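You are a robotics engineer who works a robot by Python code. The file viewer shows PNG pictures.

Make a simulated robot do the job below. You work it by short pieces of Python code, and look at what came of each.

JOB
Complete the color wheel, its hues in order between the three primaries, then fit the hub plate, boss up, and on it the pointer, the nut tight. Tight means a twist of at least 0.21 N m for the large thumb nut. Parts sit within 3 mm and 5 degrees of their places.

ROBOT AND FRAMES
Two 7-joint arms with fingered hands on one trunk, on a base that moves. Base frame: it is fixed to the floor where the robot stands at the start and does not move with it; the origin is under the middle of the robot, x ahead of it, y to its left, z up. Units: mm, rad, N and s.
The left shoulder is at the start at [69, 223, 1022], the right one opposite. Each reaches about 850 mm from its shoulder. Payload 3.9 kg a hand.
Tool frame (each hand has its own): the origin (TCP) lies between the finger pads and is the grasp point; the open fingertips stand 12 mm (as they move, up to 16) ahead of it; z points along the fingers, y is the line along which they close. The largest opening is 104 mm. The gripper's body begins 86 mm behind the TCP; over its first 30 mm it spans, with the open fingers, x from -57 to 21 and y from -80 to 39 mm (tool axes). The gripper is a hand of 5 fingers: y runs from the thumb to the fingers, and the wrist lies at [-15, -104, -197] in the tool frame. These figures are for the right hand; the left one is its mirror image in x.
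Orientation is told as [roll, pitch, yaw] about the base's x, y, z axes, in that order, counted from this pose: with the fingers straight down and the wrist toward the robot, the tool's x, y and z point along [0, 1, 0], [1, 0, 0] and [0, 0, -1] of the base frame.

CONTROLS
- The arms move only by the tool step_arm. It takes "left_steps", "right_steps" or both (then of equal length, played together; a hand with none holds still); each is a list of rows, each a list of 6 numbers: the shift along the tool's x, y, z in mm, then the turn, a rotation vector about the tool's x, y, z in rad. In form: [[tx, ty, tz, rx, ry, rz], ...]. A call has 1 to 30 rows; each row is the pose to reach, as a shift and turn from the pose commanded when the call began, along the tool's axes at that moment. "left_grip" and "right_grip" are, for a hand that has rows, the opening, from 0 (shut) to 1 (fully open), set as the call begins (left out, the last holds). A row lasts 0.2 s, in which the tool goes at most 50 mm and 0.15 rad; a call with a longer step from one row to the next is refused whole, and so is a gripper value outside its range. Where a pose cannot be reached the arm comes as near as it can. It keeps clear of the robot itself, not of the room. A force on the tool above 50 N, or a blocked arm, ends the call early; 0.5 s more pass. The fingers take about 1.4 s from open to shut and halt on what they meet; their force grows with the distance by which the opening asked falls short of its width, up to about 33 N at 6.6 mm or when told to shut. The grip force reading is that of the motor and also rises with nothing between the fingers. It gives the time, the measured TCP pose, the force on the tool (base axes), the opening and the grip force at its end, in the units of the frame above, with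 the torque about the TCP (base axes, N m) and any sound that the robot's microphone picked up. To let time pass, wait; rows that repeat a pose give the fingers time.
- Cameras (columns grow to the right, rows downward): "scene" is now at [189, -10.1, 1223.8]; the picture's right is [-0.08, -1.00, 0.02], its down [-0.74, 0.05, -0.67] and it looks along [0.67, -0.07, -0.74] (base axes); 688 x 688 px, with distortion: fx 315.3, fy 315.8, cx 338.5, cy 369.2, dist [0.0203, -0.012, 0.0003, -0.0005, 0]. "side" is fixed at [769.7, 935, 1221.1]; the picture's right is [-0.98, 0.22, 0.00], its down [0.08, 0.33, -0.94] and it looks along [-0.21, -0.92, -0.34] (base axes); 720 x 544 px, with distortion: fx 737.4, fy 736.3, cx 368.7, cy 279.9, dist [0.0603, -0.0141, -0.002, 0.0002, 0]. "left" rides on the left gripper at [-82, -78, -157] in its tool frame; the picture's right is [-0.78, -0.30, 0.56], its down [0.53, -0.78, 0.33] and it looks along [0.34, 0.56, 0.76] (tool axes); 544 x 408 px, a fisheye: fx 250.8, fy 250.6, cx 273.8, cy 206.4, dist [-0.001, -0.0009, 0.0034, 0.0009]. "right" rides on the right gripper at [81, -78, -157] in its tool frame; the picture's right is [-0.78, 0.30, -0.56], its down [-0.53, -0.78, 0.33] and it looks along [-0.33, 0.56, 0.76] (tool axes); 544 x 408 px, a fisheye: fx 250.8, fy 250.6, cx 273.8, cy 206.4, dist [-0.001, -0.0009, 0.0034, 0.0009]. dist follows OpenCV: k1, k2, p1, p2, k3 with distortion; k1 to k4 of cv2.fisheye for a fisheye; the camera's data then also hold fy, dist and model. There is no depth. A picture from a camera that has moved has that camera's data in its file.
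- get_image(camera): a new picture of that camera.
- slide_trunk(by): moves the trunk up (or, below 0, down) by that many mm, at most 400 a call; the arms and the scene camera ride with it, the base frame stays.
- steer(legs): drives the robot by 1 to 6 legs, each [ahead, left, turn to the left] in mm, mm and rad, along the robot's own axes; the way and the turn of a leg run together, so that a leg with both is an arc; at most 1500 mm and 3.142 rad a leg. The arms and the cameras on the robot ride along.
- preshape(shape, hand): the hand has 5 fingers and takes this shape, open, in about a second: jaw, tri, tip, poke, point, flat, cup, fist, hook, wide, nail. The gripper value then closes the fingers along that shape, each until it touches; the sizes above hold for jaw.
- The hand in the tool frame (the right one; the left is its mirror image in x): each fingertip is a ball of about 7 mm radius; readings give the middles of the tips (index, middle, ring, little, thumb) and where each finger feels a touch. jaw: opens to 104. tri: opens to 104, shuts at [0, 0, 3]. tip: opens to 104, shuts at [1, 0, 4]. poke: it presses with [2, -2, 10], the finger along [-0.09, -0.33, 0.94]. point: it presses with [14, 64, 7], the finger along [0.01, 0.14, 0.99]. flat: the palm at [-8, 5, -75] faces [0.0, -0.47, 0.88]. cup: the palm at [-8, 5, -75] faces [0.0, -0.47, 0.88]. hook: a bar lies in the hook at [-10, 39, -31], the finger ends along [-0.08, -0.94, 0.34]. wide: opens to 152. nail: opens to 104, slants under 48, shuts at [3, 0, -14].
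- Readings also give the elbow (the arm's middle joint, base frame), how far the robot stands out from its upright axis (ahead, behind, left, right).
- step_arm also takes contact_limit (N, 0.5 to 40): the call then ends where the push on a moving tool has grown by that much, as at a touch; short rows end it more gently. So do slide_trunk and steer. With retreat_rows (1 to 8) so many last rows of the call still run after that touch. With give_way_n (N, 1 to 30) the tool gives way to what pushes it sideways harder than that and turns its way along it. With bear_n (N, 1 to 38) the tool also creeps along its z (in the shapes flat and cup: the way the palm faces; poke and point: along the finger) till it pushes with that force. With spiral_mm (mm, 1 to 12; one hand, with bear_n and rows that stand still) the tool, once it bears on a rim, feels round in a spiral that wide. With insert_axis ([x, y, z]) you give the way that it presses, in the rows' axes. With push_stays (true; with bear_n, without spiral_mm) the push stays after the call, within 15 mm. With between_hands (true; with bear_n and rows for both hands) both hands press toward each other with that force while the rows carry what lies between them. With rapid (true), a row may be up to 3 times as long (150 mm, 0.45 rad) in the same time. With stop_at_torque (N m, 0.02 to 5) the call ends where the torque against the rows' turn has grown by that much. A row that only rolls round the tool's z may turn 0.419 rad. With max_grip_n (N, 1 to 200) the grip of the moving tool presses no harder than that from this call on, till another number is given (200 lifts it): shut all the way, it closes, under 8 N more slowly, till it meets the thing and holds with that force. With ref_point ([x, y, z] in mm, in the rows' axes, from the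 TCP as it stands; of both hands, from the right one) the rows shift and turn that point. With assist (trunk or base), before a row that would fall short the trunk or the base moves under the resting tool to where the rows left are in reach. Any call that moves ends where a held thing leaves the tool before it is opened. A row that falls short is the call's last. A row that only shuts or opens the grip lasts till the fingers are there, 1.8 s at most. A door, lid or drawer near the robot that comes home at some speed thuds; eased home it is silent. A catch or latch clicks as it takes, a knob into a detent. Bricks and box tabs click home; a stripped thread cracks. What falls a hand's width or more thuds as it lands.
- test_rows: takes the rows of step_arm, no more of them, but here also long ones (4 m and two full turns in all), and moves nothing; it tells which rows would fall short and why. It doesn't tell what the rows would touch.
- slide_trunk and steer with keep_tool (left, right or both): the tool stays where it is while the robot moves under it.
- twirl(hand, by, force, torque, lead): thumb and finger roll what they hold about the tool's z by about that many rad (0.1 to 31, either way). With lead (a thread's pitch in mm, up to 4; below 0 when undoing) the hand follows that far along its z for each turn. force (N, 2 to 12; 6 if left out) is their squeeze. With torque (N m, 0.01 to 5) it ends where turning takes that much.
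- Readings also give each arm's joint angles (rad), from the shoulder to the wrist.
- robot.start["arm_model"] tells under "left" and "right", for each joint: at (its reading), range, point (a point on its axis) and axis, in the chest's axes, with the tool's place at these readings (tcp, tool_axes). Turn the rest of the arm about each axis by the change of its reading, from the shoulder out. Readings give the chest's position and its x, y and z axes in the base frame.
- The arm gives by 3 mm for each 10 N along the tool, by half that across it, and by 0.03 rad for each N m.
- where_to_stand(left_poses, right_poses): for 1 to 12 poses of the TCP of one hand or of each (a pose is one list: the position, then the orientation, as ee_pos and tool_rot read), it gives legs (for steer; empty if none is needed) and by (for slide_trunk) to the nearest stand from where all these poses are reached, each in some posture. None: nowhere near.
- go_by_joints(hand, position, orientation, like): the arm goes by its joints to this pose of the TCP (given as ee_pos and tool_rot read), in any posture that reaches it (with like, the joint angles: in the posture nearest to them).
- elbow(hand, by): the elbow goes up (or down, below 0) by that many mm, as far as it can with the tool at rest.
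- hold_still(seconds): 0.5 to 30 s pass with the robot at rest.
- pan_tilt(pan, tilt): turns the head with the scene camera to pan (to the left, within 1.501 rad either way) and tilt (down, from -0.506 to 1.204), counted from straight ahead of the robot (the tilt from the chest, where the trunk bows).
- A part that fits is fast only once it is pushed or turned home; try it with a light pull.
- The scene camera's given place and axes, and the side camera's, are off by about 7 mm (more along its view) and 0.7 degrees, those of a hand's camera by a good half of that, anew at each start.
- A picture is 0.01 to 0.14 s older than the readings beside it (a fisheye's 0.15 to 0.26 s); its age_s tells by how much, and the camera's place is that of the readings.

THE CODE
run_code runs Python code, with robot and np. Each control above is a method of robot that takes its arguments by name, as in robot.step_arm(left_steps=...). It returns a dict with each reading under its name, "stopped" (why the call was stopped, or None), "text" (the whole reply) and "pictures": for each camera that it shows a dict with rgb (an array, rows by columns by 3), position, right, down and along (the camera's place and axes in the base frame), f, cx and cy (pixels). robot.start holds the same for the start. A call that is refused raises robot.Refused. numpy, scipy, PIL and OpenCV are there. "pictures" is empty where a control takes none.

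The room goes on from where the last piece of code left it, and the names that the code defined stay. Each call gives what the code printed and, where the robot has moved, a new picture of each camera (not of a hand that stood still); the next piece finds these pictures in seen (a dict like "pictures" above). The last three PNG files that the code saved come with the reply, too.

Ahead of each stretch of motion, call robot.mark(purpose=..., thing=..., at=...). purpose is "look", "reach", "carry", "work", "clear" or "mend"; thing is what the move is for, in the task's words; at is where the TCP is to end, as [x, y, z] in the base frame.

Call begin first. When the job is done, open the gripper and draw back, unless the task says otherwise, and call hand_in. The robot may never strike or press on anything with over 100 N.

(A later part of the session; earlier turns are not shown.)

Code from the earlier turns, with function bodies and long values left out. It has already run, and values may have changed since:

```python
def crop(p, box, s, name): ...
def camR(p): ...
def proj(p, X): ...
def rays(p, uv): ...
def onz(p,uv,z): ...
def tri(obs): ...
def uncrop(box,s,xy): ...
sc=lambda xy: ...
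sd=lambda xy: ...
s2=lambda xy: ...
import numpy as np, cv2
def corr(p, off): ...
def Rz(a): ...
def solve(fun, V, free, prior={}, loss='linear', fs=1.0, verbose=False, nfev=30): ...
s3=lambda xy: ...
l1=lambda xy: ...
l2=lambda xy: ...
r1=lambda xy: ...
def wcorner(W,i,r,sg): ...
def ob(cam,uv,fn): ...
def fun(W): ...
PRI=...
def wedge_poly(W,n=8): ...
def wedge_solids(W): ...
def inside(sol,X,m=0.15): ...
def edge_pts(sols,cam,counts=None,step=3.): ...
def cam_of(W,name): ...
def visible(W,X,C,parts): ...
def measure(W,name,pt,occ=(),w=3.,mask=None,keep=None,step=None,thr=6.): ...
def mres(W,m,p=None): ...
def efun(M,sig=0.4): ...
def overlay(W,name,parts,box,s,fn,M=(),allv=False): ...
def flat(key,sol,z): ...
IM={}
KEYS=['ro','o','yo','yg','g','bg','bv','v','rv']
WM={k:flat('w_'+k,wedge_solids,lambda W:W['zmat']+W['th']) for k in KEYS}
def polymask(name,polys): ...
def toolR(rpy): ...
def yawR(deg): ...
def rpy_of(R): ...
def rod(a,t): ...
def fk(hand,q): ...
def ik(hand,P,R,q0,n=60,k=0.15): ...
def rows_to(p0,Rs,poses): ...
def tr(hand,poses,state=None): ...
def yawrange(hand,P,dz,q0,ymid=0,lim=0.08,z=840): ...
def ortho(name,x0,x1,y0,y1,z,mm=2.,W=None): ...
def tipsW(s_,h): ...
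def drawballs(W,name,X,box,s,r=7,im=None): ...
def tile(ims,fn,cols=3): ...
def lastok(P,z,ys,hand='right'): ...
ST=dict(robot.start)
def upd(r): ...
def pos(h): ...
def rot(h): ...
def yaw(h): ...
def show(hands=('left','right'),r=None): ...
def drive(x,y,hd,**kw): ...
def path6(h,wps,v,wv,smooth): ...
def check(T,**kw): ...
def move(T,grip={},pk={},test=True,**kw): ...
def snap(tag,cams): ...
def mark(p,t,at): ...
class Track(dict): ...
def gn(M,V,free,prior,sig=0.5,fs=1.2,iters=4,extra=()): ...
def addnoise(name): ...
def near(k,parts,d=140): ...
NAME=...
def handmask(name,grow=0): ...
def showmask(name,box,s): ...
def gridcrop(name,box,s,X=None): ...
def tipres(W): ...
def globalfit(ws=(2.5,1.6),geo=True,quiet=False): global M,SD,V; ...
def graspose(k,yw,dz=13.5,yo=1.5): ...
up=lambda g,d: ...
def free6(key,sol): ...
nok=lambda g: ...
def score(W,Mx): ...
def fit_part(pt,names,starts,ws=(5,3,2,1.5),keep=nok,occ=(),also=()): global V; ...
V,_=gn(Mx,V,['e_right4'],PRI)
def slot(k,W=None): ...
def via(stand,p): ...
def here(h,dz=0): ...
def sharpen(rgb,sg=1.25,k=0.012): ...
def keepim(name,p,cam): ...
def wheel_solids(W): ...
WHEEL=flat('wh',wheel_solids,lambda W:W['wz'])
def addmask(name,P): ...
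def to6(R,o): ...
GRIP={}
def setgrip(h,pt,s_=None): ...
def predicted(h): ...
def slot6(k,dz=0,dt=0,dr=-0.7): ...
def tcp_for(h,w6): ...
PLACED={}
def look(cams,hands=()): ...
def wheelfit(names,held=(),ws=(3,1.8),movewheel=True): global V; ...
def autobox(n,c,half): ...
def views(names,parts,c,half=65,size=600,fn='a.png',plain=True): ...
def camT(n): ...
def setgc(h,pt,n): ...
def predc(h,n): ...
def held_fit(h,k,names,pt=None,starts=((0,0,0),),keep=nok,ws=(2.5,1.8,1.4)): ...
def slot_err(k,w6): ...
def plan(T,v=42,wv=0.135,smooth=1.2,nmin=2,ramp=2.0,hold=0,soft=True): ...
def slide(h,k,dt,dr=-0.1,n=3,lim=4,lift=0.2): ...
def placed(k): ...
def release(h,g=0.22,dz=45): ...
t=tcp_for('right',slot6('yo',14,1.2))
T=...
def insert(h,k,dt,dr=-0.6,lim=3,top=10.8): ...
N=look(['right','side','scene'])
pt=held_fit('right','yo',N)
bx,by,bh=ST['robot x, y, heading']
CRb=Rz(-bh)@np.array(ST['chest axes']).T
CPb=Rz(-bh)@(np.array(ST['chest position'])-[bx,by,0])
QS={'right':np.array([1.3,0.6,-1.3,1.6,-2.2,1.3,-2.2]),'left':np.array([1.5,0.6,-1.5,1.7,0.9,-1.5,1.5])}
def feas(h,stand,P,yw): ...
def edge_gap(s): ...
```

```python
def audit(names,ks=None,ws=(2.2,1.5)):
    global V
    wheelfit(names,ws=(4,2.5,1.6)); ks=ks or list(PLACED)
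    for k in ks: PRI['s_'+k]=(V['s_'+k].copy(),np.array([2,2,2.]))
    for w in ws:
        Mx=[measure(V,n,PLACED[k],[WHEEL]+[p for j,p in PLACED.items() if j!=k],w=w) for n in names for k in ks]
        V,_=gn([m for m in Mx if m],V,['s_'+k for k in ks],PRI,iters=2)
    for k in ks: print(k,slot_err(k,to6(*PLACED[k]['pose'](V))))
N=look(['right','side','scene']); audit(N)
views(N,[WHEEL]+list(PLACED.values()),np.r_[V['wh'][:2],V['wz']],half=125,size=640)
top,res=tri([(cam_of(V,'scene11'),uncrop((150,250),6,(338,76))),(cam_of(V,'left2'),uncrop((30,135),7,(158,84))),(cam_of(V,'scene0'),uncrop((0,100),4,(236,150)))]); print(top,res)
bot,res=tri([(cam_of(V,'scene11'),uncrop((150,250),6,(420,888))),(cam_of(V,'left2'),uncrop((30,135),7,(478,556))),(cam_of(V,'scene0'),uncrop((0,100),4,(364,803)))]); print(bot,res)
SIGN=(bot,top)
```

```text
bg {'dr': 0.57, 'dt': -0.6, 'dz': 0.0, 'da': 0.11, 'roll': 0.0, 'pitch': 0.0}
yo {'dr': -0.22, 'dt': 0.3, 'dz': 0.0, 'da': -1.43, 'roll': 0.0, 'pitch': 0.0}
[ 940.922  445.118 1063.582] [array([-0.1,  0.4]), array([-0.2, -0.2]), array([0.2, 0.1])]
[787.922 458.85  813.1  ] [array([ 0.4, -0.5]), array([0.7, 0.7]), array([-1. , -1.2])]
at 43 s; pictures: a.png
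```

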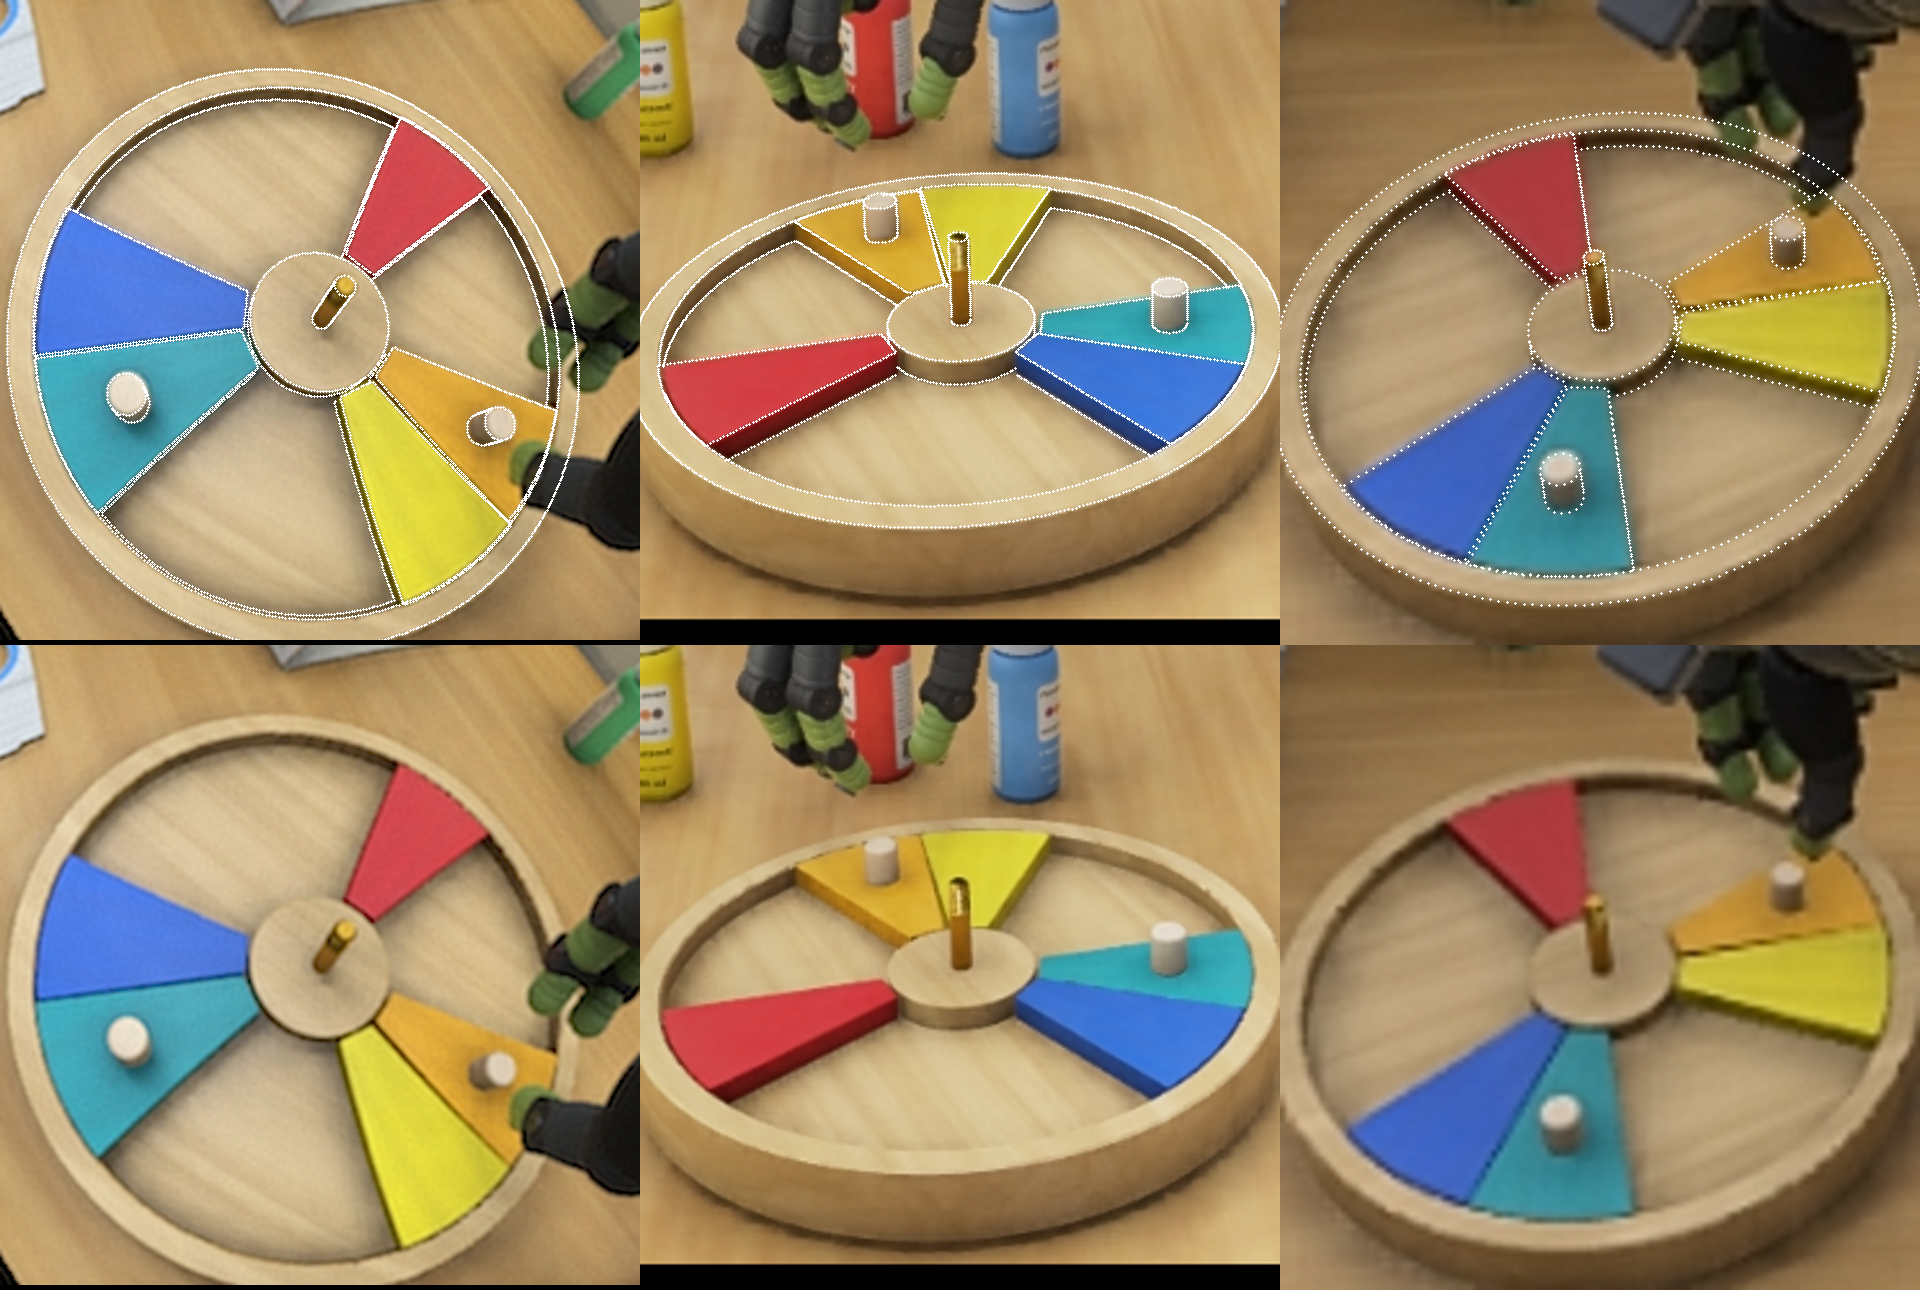

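```python
print('floor things left',onz(cam_of(V,'left11'),[(185,381),(150,397),(50,258),(100,270),(243,137)],0).round())
for stand,L in [((85,-470,-5.4),[('left','yg',85),('right','ro',25),('right','ro',20)]),((82,-500,-5.4),[('left','yg',85),('right','ro',25)])]:
    print(stand,edge_gap(stand))
    for h,k,y in L: print(' ',k,feas(h,stand,(*V['w_'+k][:2],835),y))
for stand,L in [((130,260,-5.4),[('left','yg',-48)]),((165,440,20),[('right','ro',-121)]),((170,440,25),[('right','ro',-121)]),((160,380,25),[('right','ro',-121)])]:
    print(stand,edge_gap(stand))
    for h,k,y in L: print(' ',k,feas(h,stand,(*slot(k)[:2],865),y))
A2=(82,-500,-5.4)
def hover(k,yw,z=875): return (*V['w_'+k][:2],z,yw)
T={'left':[via(A2,(640,-283,965,65))],'right':[here('right',45),via(A2,(700,-570,965,15))]}
print(T,check(T))
T2={'left':[via(A2,(640,-283,965,65)),via(A2,hover('yg',85,835))],'right':[here('right',45),via(A2,(700,-570,965,15)),via(A2,hover('ro',25,835))]}
print(check(T2))
```

```text
floor things left [[ -904.  1013.     0.]
 [-1514.  1118.     0.]
 [-7783.  8996.     0.]
 [-1989.  3142.     0.]
 [  642.  2089.     0.]]
(85, -470, -5.4) 59.84992500000004
  yg left yaw 85: err 0 margin 0.16 q [ 1.54  0.38 -1.67  1.13  1.07 -1.85  2.32] elbow [ 457. -174. 1085.] wrist [ 667. -386. 1032.] reach 554
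  ro right yaw 25: err 0 margin 0.28 q [ 1.59  0.3  -1.77  1.12 -1.79  0.74 -2.72] elbow [ 404. -799. 1099.] wrist [ 639. -619. 1032.] reach 555
  ro right yaw 20: err 0 margin 0.44 q [ 1.6   0.3  -1.79  1.14 -1.86  0.76 -2.56] elbow [ 405. -797. 1103.] wrist [ 634. -611. 1032.] reach 551
(82, -500, -5.4) 59.99925000000002
  yg left yaw 85: err 0 margin 0.16 q [ 1.52  0.44 -1.64  1.15  1.02 -1.84  2.27] elbow [ 448. -183. 1081.] wrist [ 667. -386. 1032.] reach 550
  ro right yaw 25: err 0 margin 0.32 q [ 1.59  0.23 -1.77  1.07 -1.8   0.74 -2.69] elbow [ 409. -805. 1098.] wrist [ 639. -619. 1032.] reach 562
(130, 260, -5.4) 84.09035
  yg left yaw -48: err 0 margin 0.76 q [ 1.22  0.53 -1.19  1.75  0.99 -1.18  0.39] elbow [ 465.  607. 1006.] wrist [ 588.  336. 1062.] reach 435
(165, 440, 20) 66.27090000000004
  ro right yaw -121: err 0 margin 0.11 q [ 1.76  0.54 -2.04  1.02 -1.43  1.89 -0.28] elbow [ 593.  200. 1146.] wrist [ 818.  386. 1062.] reach 569
(170, 440, 25) 61.29340000000002
  ro right yaw -121: err 0 margin 0.11 q [ 1.79  0.71 -2.04  1.18 -1.44  1.89 -0.19] elbow [ 610.  184. 1150.] wrist [ 818.  386. 1062.] reach 546
(160, 380, 25) 65.57405000000006
  ro right yaw -121: err 0 margin 0.10 q [ 1.76  0.53 -2.04  0.99 -1.38  1.91 -0.2 ] elbow [ 608.  183. 1145.] wrist [ 818.  386. 1062.] reach 573
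{'left': [(np.float64(675.7525004375763), np.float64(524.6273428858121), 965, np.float64(64.61312626917868))], 'right': [(np.float64(721.1), np.float64(231.5), np.float64(936.0), np.float64(21.199438419840458)), (np.float64(733.813260141255), np.float64(237.2287552368265), 965, np.float64(14.613126269178686))]} every row is in reach
every row is in reach
at 43 s; pictures: scene, side
```

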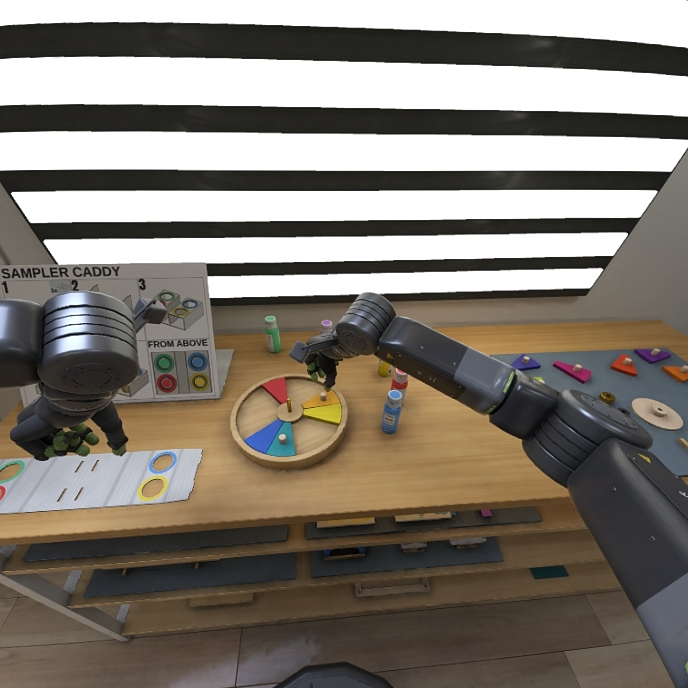

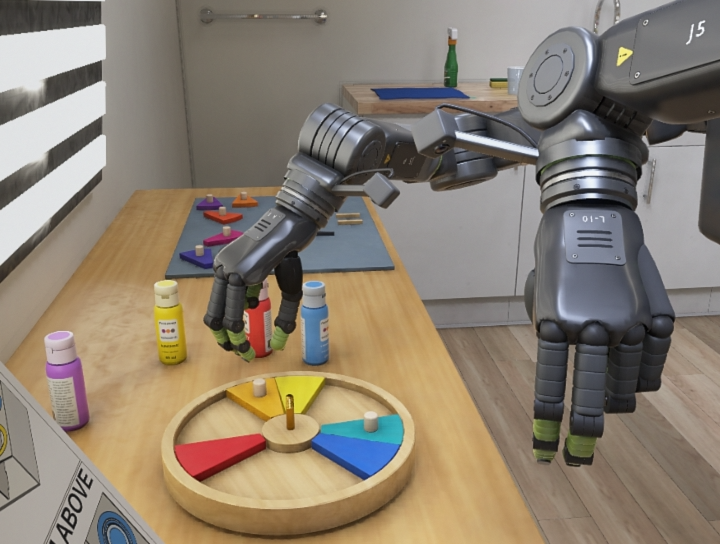

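```python
def knobpose(h,k,yw,dz=13.,xo=2.0,yo=0.6):
    x,y,_=V['w_'+k]; R=yawR(yw); o=np.array([x,y,0])-R@np.array([xo if h=='left' else -xo,yo,0])
    return (o[0],o[1],V['zmat']+V['th']+dz,yw)
gl,gr=knobpose('left','yg',85),knobpose('right','ro',25)
mark('reach','yellow-green and red-orange wedges',gl)
move({'right':[(715,225,962,18)]},grip={'right':0.3},pk=dict(soft=False))
drive(*A2); show()
move({'left':[up(gl,60),up(gl,30)],'right':[up(gr,60),up(gr,30)]},pk=dict(v=36)); show()
N=look(['left','right','scene'])
REST=[k for k in KEYS if k not in PLACED]
def matfit(names,ks=None,movek=()):
    global V
    for n in names:
        h=IM[n]['cam']; c=pos(h) if h in('left','right') else None
        kk=[k for k in (ks or REST) if c is None or np.hypot(*(V['w_'+k][:2]-c[:2]))<260]
        for w in(4,2.5,1.6):
            Mx=[m for m in(measure(V,n,WM[k],w=w) for k in kk) if m and len(m['I'])>15]
            V,_=gn(Mx,V,['e_'+n],PRI,iters=2)
        print(n,V['e_'+n],{m['pt']['key']:round(float(score(V,[m])),2) for m in Mx})
def true_tcp(h,n):
    p0=corr(IM[n],V['c_'+h]); R0_=camR(p0).T; R1,p1=camT(n); s_=IM[n]['st']
    D=R1@R0_.T; return p1+D@(np.array(s_[h+'_ee_pos'])-p0['position']),D@toolR(s_[h+'_tool_rot'])
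matfit(N[:2])
for h,n,g in(('left',N[0],gl),('right',N[1],gr)): print(h,'true',true_tcp(h,n)[0],'reading',pos(h),'goal',np.array(g))
tile([overlay(V,N[0],[WM[k] for k in REST],(200,100,500,350),3,None),overlay(V,N[1],[WM[k] for k in REST],(100,100,400,350),3,None)],'a.png',2)
```

```text
t 48.5 stopped None base [78.7, -521.7, -0.091]
left [ 519.6 -270.4  966.5] rpy [-0.17 -0.06 70.65] F [-0.4, 0.8, -0.2] M [-0.03, 0.01, 0.01] gap 28.0 f 0.0 q [2.267, 0.803, -2.162, 2.115, 1.477, -1.778, 2.489] elb [355.5, -99.4, 1251.3]
right [ 677.8 -604.5  960.4] rpy [ 0.11  0.11 18.62] F [0.0, 0.8, -0.5] M [-0.01, 0.02, -0.03] gap 30.2 f 0.0 q [1.456, 0.342, -1.147, 1.428, -2.164, 1.344, -2.573] elb [386.2, -869.2, 1068.9]
t 50.8 stopped None base [78.6, -521.8, -0.091]
left [ 693.3 -286.4  862.9] rpy [ 0.17  0.17 85.14] F [-0.8, -0.2, 0.1] M [-0.01, -0.01, -0.01] gap 28.0 f 0.1 q [1.838, 0.419, -2.155, 1.18, 1.447, -1.602, 2.309] elb [447.4, -210.6, 1171.5]
right [ 725.6 -559.8  861. ] rpy [-0.11  0.   24.75] F [1.0, 0.2, 0.5] M [0.01, 0.0, -0.01] gap 30.2 f 0.0 q [1.358, 0.154, -1.227, 1.065, -2.185, 1.065, -2.786] elb [399.7, -807.9, 1038.0]
left15 [-1.857  0.88   0.14   0.069  0.148  0.359] {'w_yg': 0.78, 'w_bv': 0.72, 'w_rv': 0.69}
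right15 [-1.266  0.736  1.385  0.142 -0.051  0.127] {'w_ro': 0.75, 'w_o': 0.78, 'w_bv': 0.83, 'w_v': 0.67, 'w_rv': 0.9}
left true [ 691.658 -286.17   863.444] reading [ 693.3 -286.4  862.9] goal [ 692.931 -284.395  831.126   85.   ]
right true [ 725.524 -559.248  858.931] reading [ 725.6 -559.8  861. ] goal [ 725.998 -559.997  831.126   25.   ]
at 51 s; pictures: scene, right, left, side, a.png
```

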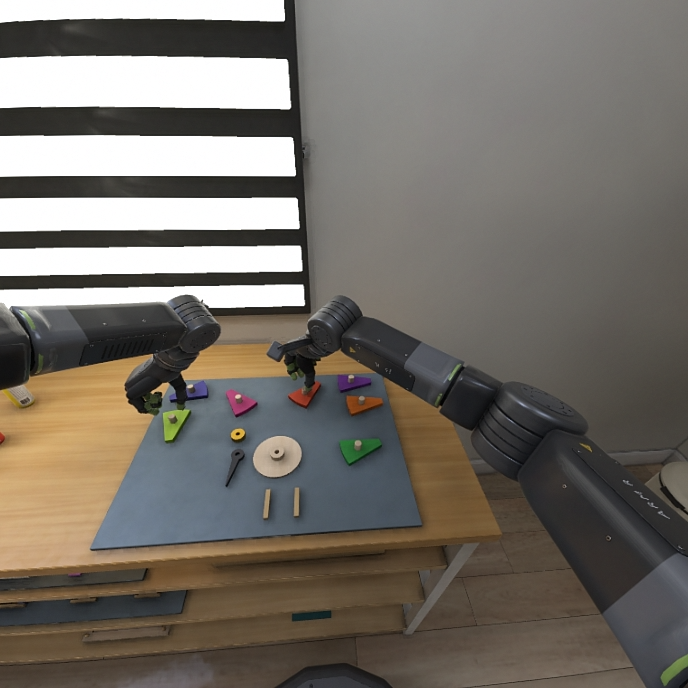

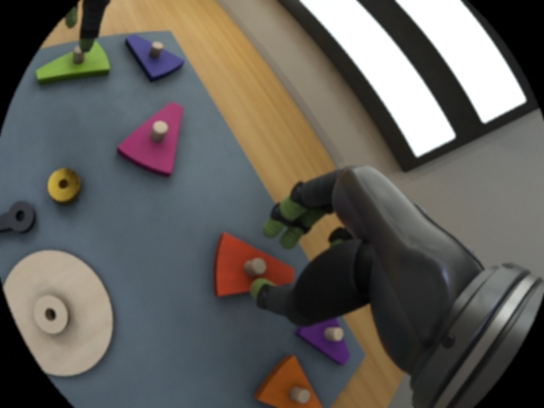

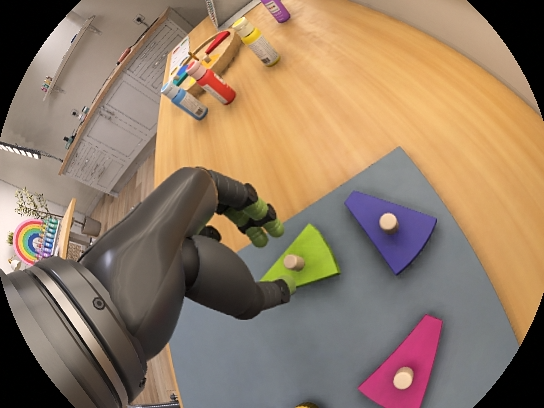

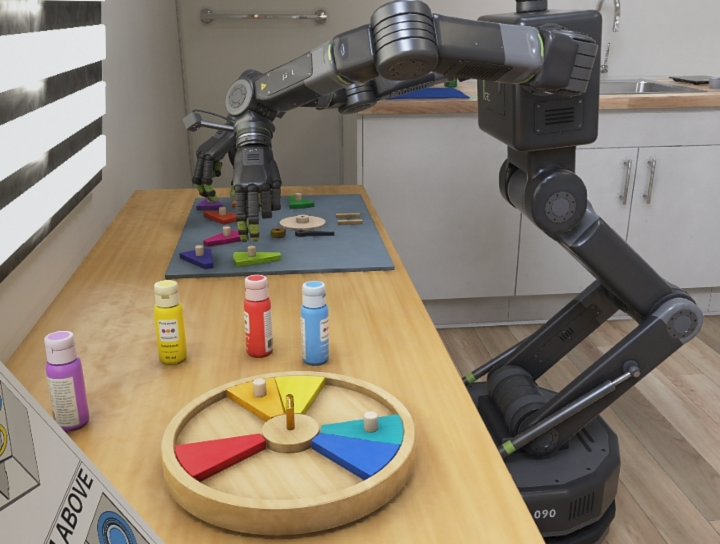

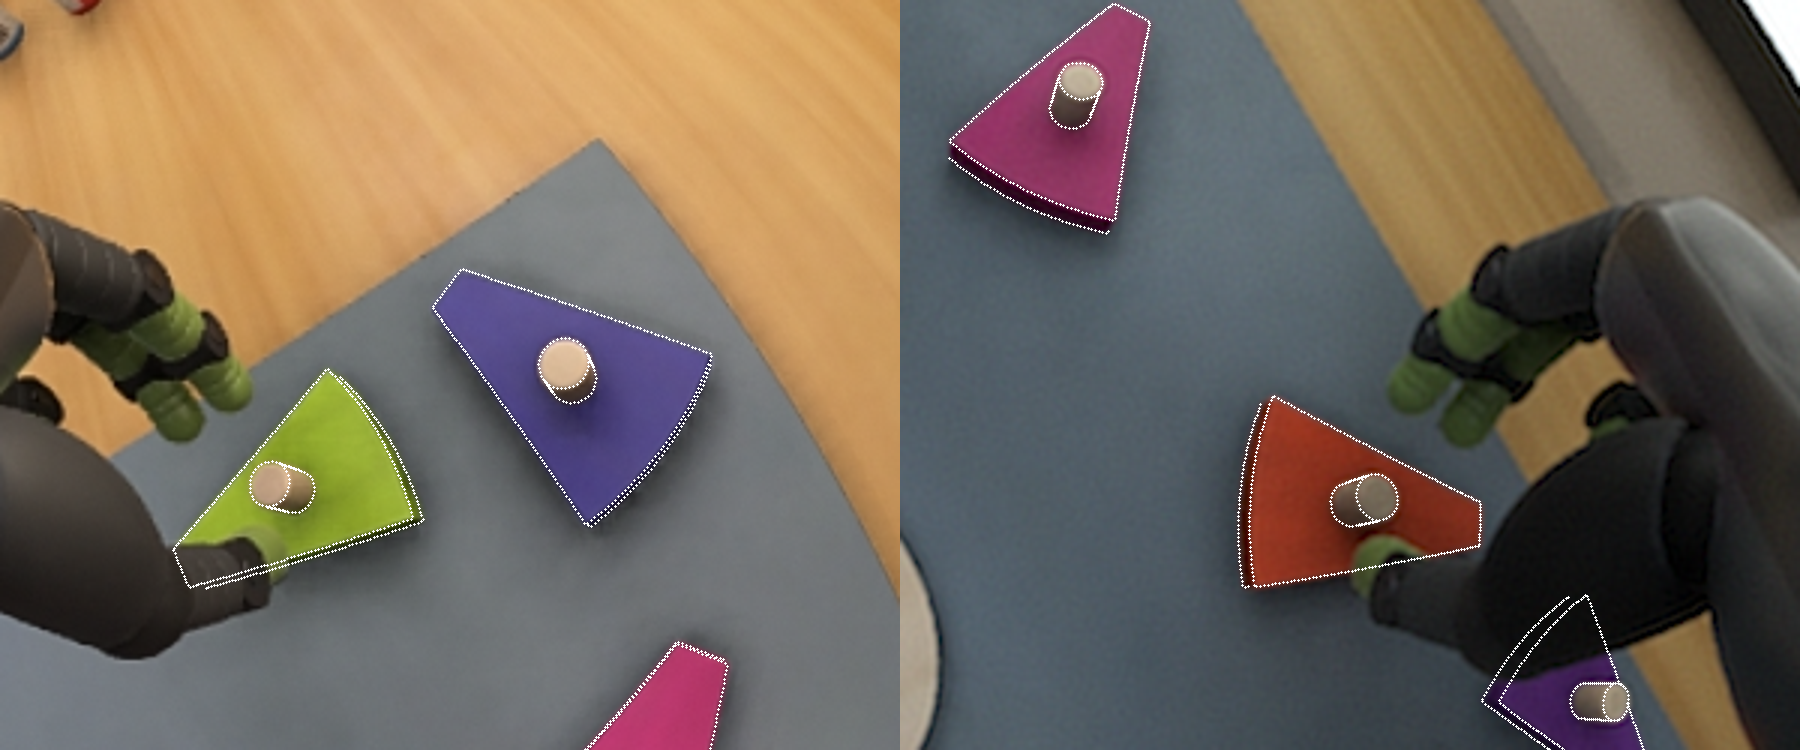

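```python
def grasp(G,names,grip=12,tol=1.8):
    T={}
    for h,g in G.items():
        n=[x for x in names if x.startswith(h)][0]; d=pos(h)-true_tcp(h,n)[0]; gg=(g[0]+d[0],g[1]+d[1],g[2]+d[2],g[3]); T[h]=[up(gg,14),gg]
    move(T,pk=dict(v=9),contact_limit=4); show(list(G))
    if ST['stopped']: print('STOPPED'); return False
    N=look(list(G)); matfit(N); rows={}
    for h,n in zip(G,N):
        e=np.array(G[h][:3])-true_tcp(h,n)[0]; print(h,'goal-true',e)
        if np.abs(e).max()>4: print('too far off'); return False
        e=np.where(np.abs(e)>tol,e*0.8,0)
        rows[h+'_steps']=[np.r_[e@rot(h),0,0,0].tolist()]; rows[h+'_grip']=0.0
    if any(np.any(np.array(rows[h+'_steps'])!=0) for h in G):
        for h in G: rows[h+'_steps']=rows[h+'_steps']*7
    upd(robot.step_arm(**rows,max_grip_n=grip)); show(list(G))
    for h in G: print(h,ST[h+'_fingertips'],ST.get(h+'_touch'))
    return True
def after_grasp(hk):
    N=look(list(hk)); ims=[]
    for (h,k),n in zip(hk.items(),N):
        if k in REST: REST.remove(k)
    matfit(N)
    for (h,k),n in zip(hk.items(),N):
        key='h_'+k; b=np.array([*V['w_'+k][:2],V['zmat']+V['th'],0,0,V['w_'+k][2]]); V[key]=b; PRI[key]=(b,np.array([5,5,.3,.3,.3,10])); pt=free6(key,wedge_solids)
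        sc_=fit_part(pt,[n],[b+[0,0,0,0,0,a] for a in(-8,-4,0,4,8)],ws=(4,2.5,1.5))[0]
        tp,tR=true_tcp(h,n); print(k,'score',round(sc_,2),V[key]-b,'in tool',(V[key][:3]-tp)@tR)
        R,o=pt['pose'](V); GRIP[h]=(tR.T@R,(o-tp)@tR); setgc(h,pt,n)
        bx_=autobox(n,o,62); ims.append(overlay(V,n,[pt],bx_,600/(bx_[2]-bx_[0]),None))
    tile(ims,'a.png',2)
if grasp({'left':gl,'right':gr},N): after_grasp({'left':'yg','right':'ro'})
```

```text
t 53.1 stopped None base [78.7, -521.8, -0.091]
left [ 694.6 -283.9  830.2] rpy [-0.34 -0.34 85.08] F [0.8, -1.1, 2.9] M [0.05, -0.01, 0.03] gap 27.9 f 0.0 q [1.785, 0.408, -2.164, 1.157, 1.414, -1.56, 2.335] elb [451.0, -216.6, 1151.3]
right [ 724.9 -560.1  834. ] rpy [ 0.    0.06 25.32] F [0.4, 0.5, 0.1] M [-0.02, 0.02, 0.02] gap 30.2 f 0.0 q [1.328, 0.15, -1.243, 1.044, -2.194, 1.019, -2.801] elb [394.9, -805.5, 1023.4]
left16 [-1.51  -0.307 -0.32   0.22   0.034 -0.105] {'w_yg': 0.72, 'w_bv': 0.75, 'w_rv': 0.59}
right16 [-1.108  0.262  0.744  0.258  0.002  0.048] {'w_ro': 0.71, 'w_o': 0.76, 'w_bv': 0.83, 'w_v': 0.68, 'w_rv': 0.89}
left goal-true [-1.339 -1.621 -0.292]
right goal-true [ 0.912 -0.949 -1.727]
t 55.4 stopped None base [78.7, -521.8, -0.091]
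left [ 695.4 -282.6  829.8] rpy [-0.34 -0.17 85.08] F [-0.3, 0.7, 0.5] M [0.0, 0.02, 0.02] gap 9.0 f 5.8 q [1.785, 0.412, -2.164, 1.159, 1.415, -1.559, 2.334] elb [448.0, -215.1, 1147.8]
right [ 725.  -560.1  834.5] rpy [-0.11  0.06 25.32] F [-0.4, 0.2, 2.2] M [0.02, -0.04, -0.02] gap 1.1 f 8.4 q [1.328, 0.152, -1.243, 1.045, -2.196, 1.019, -2.8] elb [394.9, -805.5, 1023.4]
left [[-8.0, 2.5, 2.8], [9.3, 15.3, 2.7], [23.7, -6.9, -63.6], [35.9, -8.1, -69.2], [-0.5, -8.8, 1.9]] [None, [7.9, 8.8, 3.3], None, None, [1.8, -3.4, 2.1]]
right [[7.5, 4.3, 3.1], [-9.3, 14.8, 5.0], [-25.6, -7.8, -63.5], [-36.3, -7.4, -68.3], [0.7, -7.4, 3.1]] [[3.6, 3.4, 3.2], [-6.6, 11.1, 4.8], None, None, [-1.0, -1.0, 3.0]]
left17 [-0.465  1.672  0.868  0.037 -0.199  0.144] {'w_bv': 0.55, 'w_rv': 0.58}
right17 [-1.38   0.328  0.823  0.259 -0.024  0.038] {'w_o': 0.77, 'w_bv': 0.83, 'w_v': 0.74, 'w_rv': 0.9}
yg score 0.48 [-2.363  1.748 -0.061 -0.107  0.229  3.275] in tool [ 4.764  0.425 11.211]
ro score 0.83 [ 2.592  0.197  0.185  0.059  0.276 -1.759] in tool [-4.358  3.403 14.774]
at 55 s; pictures: scene, right, left, side, a.png
```

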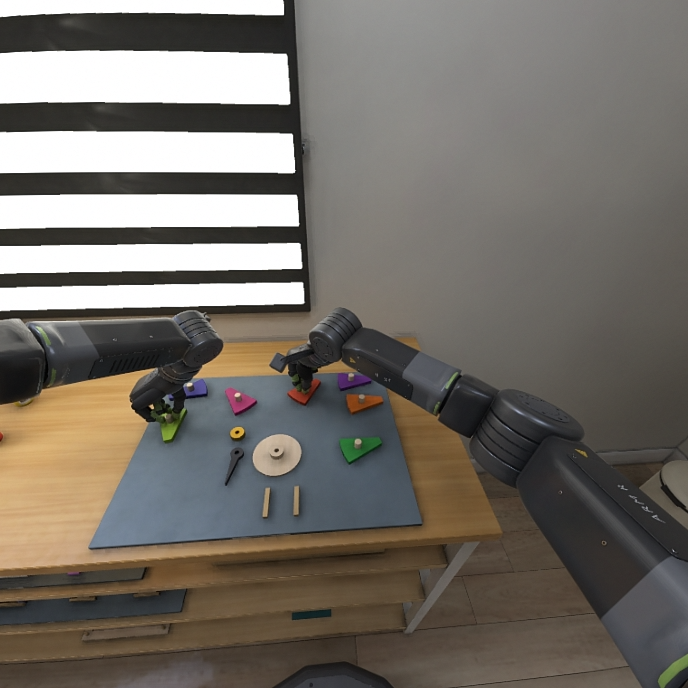

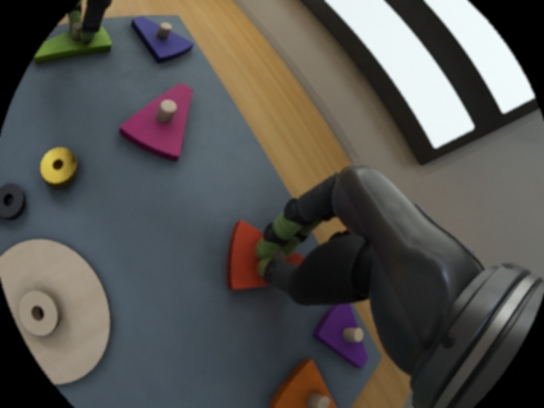

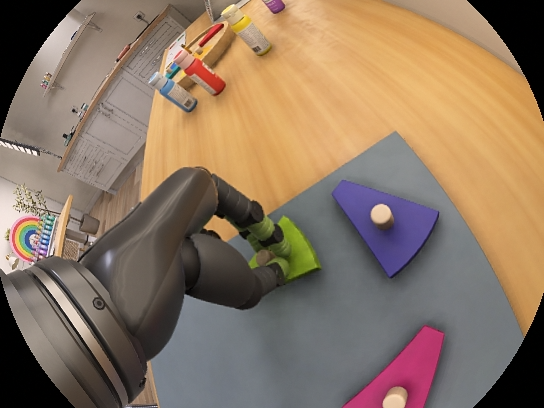

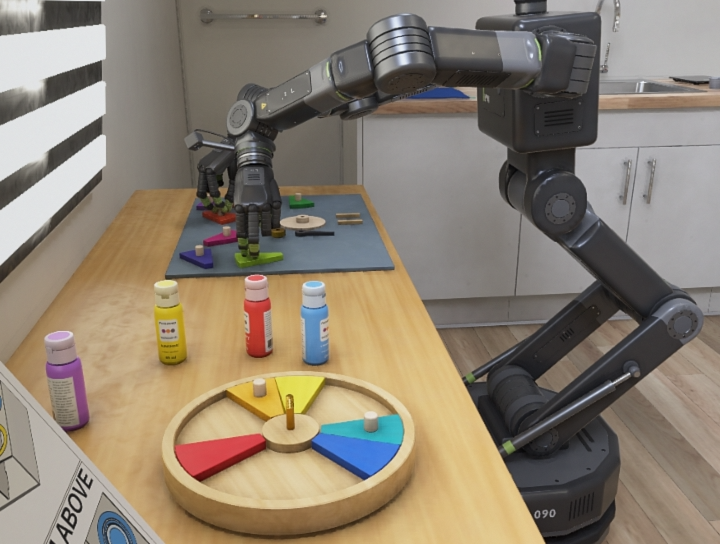

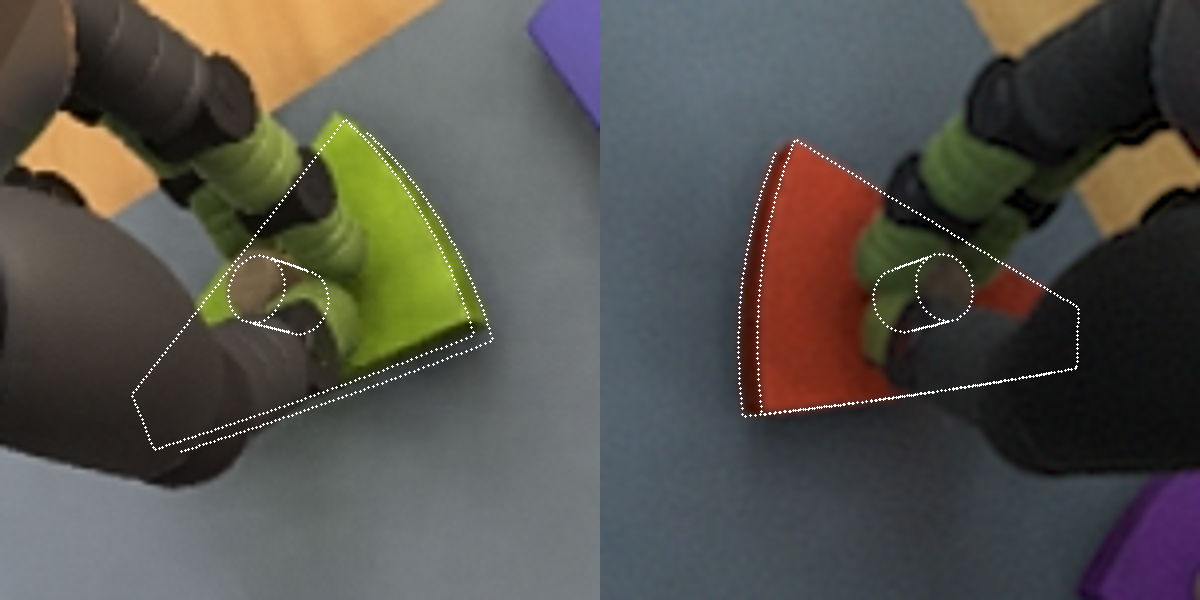

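```python
N2=look(['left','side','scene','right']); matfit([N2[0],N2[2],N2[3]])
key='h_yg'; b=np.array([*V['w_yg'][:2],V['zmat']+V['th'],0,0,V['w_yg'][2]]); PRI[key]=(b,np.array([5,5,3,8,8,10])); pt=free6(key,wedge_solids)
print(fit_part(pt,N2,[b+[-2,y,z,r_,0,a] for a in(0,4,8) for y,z,r_ in((3,0,0),(3,2,-6),(3,2,6))],ws=(4,2.5,1.5))[:2],V[key]-b)
views(N2,[pt],V[key][:3],size=480)
```

```text
left18 [-0.69   1.647  0.726  0.02  -0.183  0.151] {'w_bv': 0.59, 'w_rv': 0.58}
scene18 [ 0.007 -0.219 -0.182 -0.048 -0.057 -0.031] {'w_o': 0.83, 'w_g': 0.82, 'w_bv': 0.73, 'w_v': 0.81, 'w_rv': 0.83}
right18 [-1.382  0.375  0.811  0.268 -0.022  0.039] {'w_o': 0.74, 'w_bv': 0.84, 'w_v': 0.7, 'w_rv': 0.9}
(np.float64(0.7182962887840547), array([0.055, 0.077, 0.077, 0.223, 0.162, 0.154])) [-2.924  4.201 -0.402 -0.102  0.359  5.029]
at 55 s; pictures: a.png
```

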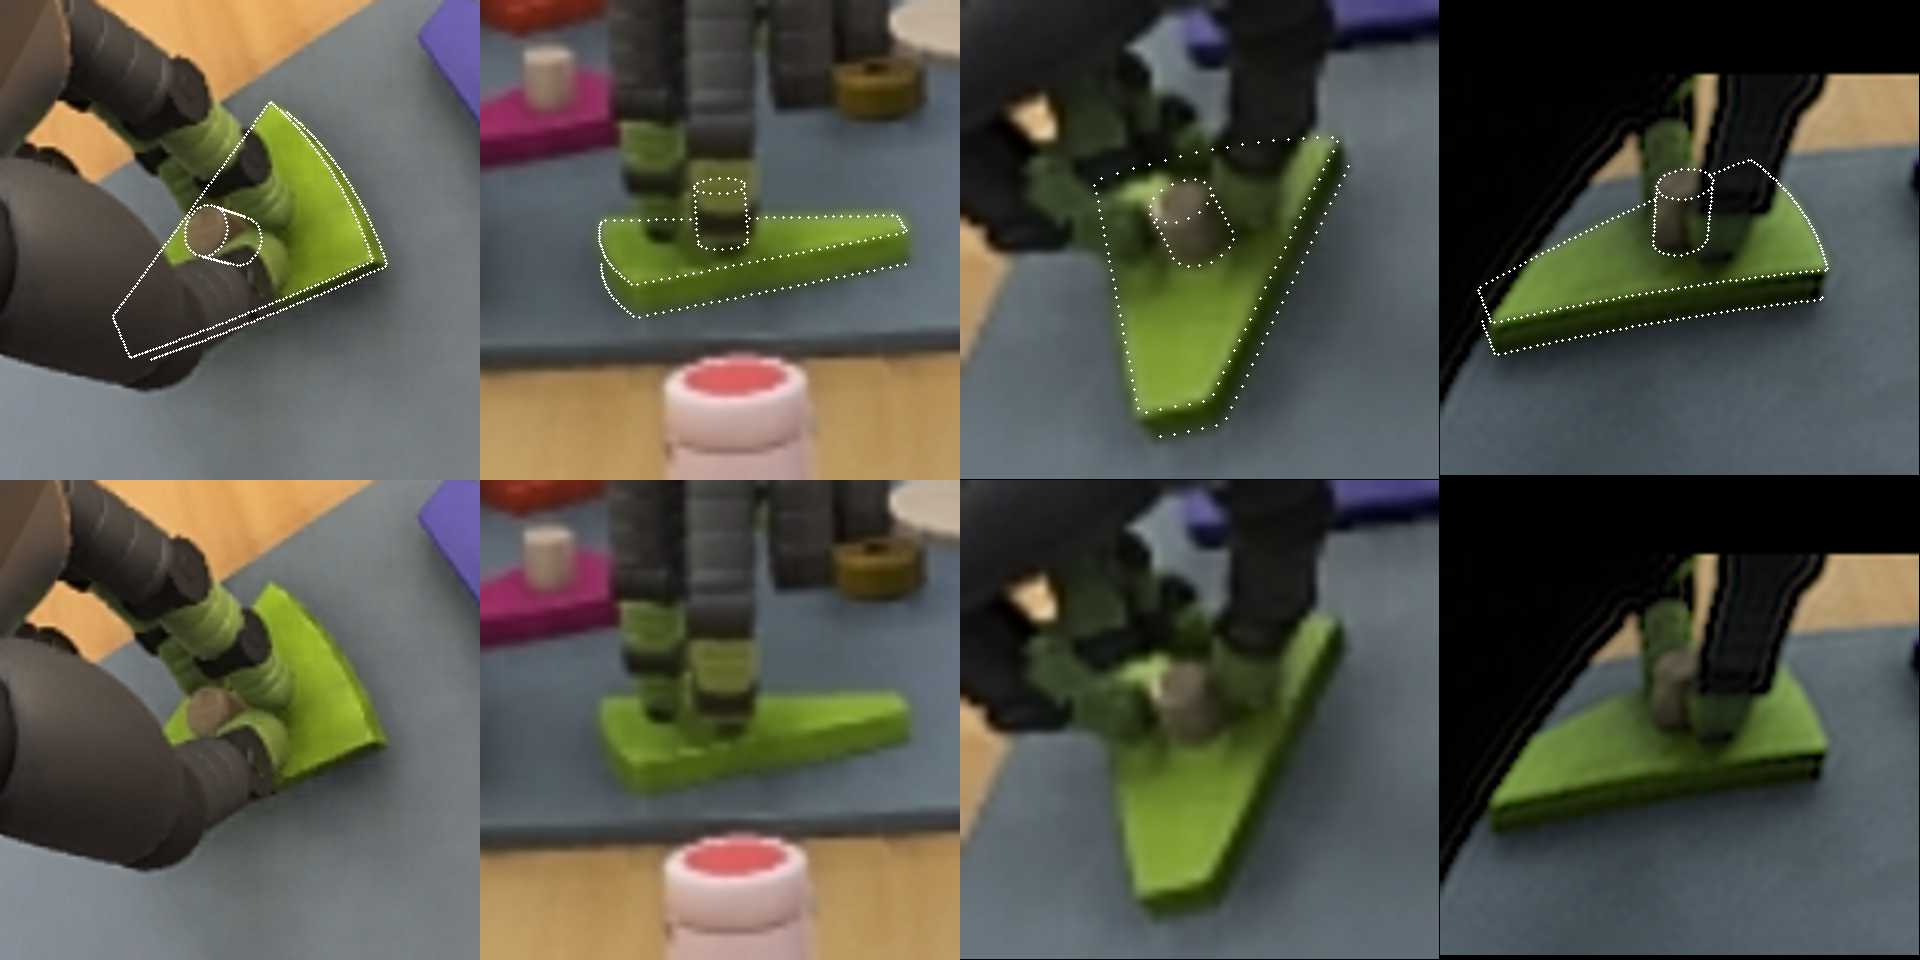

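```python
V['w_yg']=V['h_yg'][[0,1,5]].copy()
tp,tR=true_tcp('left',N2[0]); d=(V['h_yg'][:3]-tp)@tR; print(d)
s_=[d[0]-0.3,d[1]-0.8,-1.5]
mark('mend',NAME['yg'],pos('left')+rot('left')@s_)
upd(robot.step_arm(left_steps=[[0,0,-0.5,0,0,0],[0,0,-1.5,0,0,0],[s_[0]*.6,s_[1]*.6,-1.5,0,0,0],[*s_,0,0,0]],left_grip=0.24)); show(['left'])
upd(robot.step_arm(left_steps=[[0,0,0,0,0,0]],left_grip=0.0,max_grip_n=12)); show()
for h in('left','right'): print(h,ST[h+'_fingertips'],ST.get(h+'_touch'))
def after_grasp(hk,extra=('side','scene')):
    N=look(list(hk)+list(extra)); ims=[]
    for k in hk.values():
        if k in REST: REST.remove(k)
    matfit([n for n in N if not n.startswith('side')])
    for (h,k),n in zip(hk.items(),N):
        key='h_'+k; b=np.array([*V['w_'+k][:2],V['zmat']+V['th'],0,0,V['w_'+k][2]]); V[key]=b; PRI[key]=(b,np.array([5,5,.3,.3,.3,10])); pt=free6(key,wedge_solids)
        tp,tR=true_tcp(h,n); c=tp+tR@[3 if h=='left' else -3,2,0]
        sc_=fit_part(pt,[n],[np.r_[xy,b[2:5],b[5]+a] for a in(-8,-4,0,4,8) for xy in(b[:2],c[:2])],ws=(4,2.5,1.5))[0]
        print(k,'score',round(sc_,2),V[key]-b,'in tool',(V[key][:3]-tp)@tR)
        R,o=pt['pose'](V); GRIP[h]=(tR.T@R,(o-tp)@tR); setgc(h,pt,n)
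        bx_=autobox(n,o,62); ims.append(overlay(V,n,[pt],bx_,600/(bx_[2]-bx_[0]),None))
    tile(ims,'a.png',2)
after_grasp({'left':'yg','right':'ro'},())
```

```text
[ 5.434  2.881 11.763]
t 57.6 stopped None base [78.7, -521.8, -0.091]
left [ 690.5 -280.2  829.4] rpy [-0.34 -0.17 85.03] F [0.0, -0.1, 0.0] M [0.03, -0.01, -0.01] gap 25.1 f 0.0 q [1.794, 0.429, -2.166, 1.196, 1.41, -1.562, 2.351] elb [447.4, -211.8, 1152.0]
t 58.9 stopped None base [78.7, -521.8, -0.091]
left [ 690.5 -280.2  829.2] rpy [-0.34 -0.11 85.08] F [0.2, 1.0, 0.5] M [-0.03, -0.01, 0.0] gap 9.6 f 7.9 q [1.792, 0.429, -2.166, 1.194, 1.41, -1.562, 2.349] elb [447.4, -211.8, 1152.0]
right [ 725.1 -559.9  834.2] rpy [ 0.    0.06 25.32] F [0.2, 0.5, -0.2] M [0.01, -0.02, -0.01] gap 1.9 f 12.2 q [1.328, 0.152, -1.243, 1.045, -2.194, 1.019, -2.801] elb [394.9, -805.5, 1023.4]
left [[-7.8, 5.2, 2.5], [9.3, 8.9, 3.3], [24.7, -6.8, -55.7], [35.4, -8.0, -63.0], [-0.3, -14.4, 2.1]] [[-4.5, 1.7, 3.4], [5.8, 5.5, 3.9], None, None, [0.3, -10.3, 4.2]]
right [[9.4, 5.3, 2.6], [-8.0, 14.6, 3.4], [-24.8, -4.9, -65.9], [-36.2, -5.4, -70.2], [0.9, -6.6, 3.7]] [[3.2, 5.2, 3.3], [-7.2, 12.1, 3.5], None, None, [-1.2, -1.3, 3.2]]
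left19 [-2.085  0.232  0.035  0.102 -0.108  0.112] {'w_bv': 0.67, 'w_rv': 0.61}
right19 [-1.415  0.332  0.684  0.261 -0.051  0.037] {'w_o': 0.76, 'w_bv': 0.84, 'w_v': 0.73, 'w_rv': 0.9}
yg score 0.78 [-1.099 -1.922  0.067 -0.054  0.283 -0.521] in tool [ 1.526 -2.376 12.344]
ro score 0.84 [ 3.569  0.769 -0.097  0.181  0.075 -2.677] in tool [-4.575  4.469 14.787]
at 59 s; pictures: scene, left, side, a.png
```

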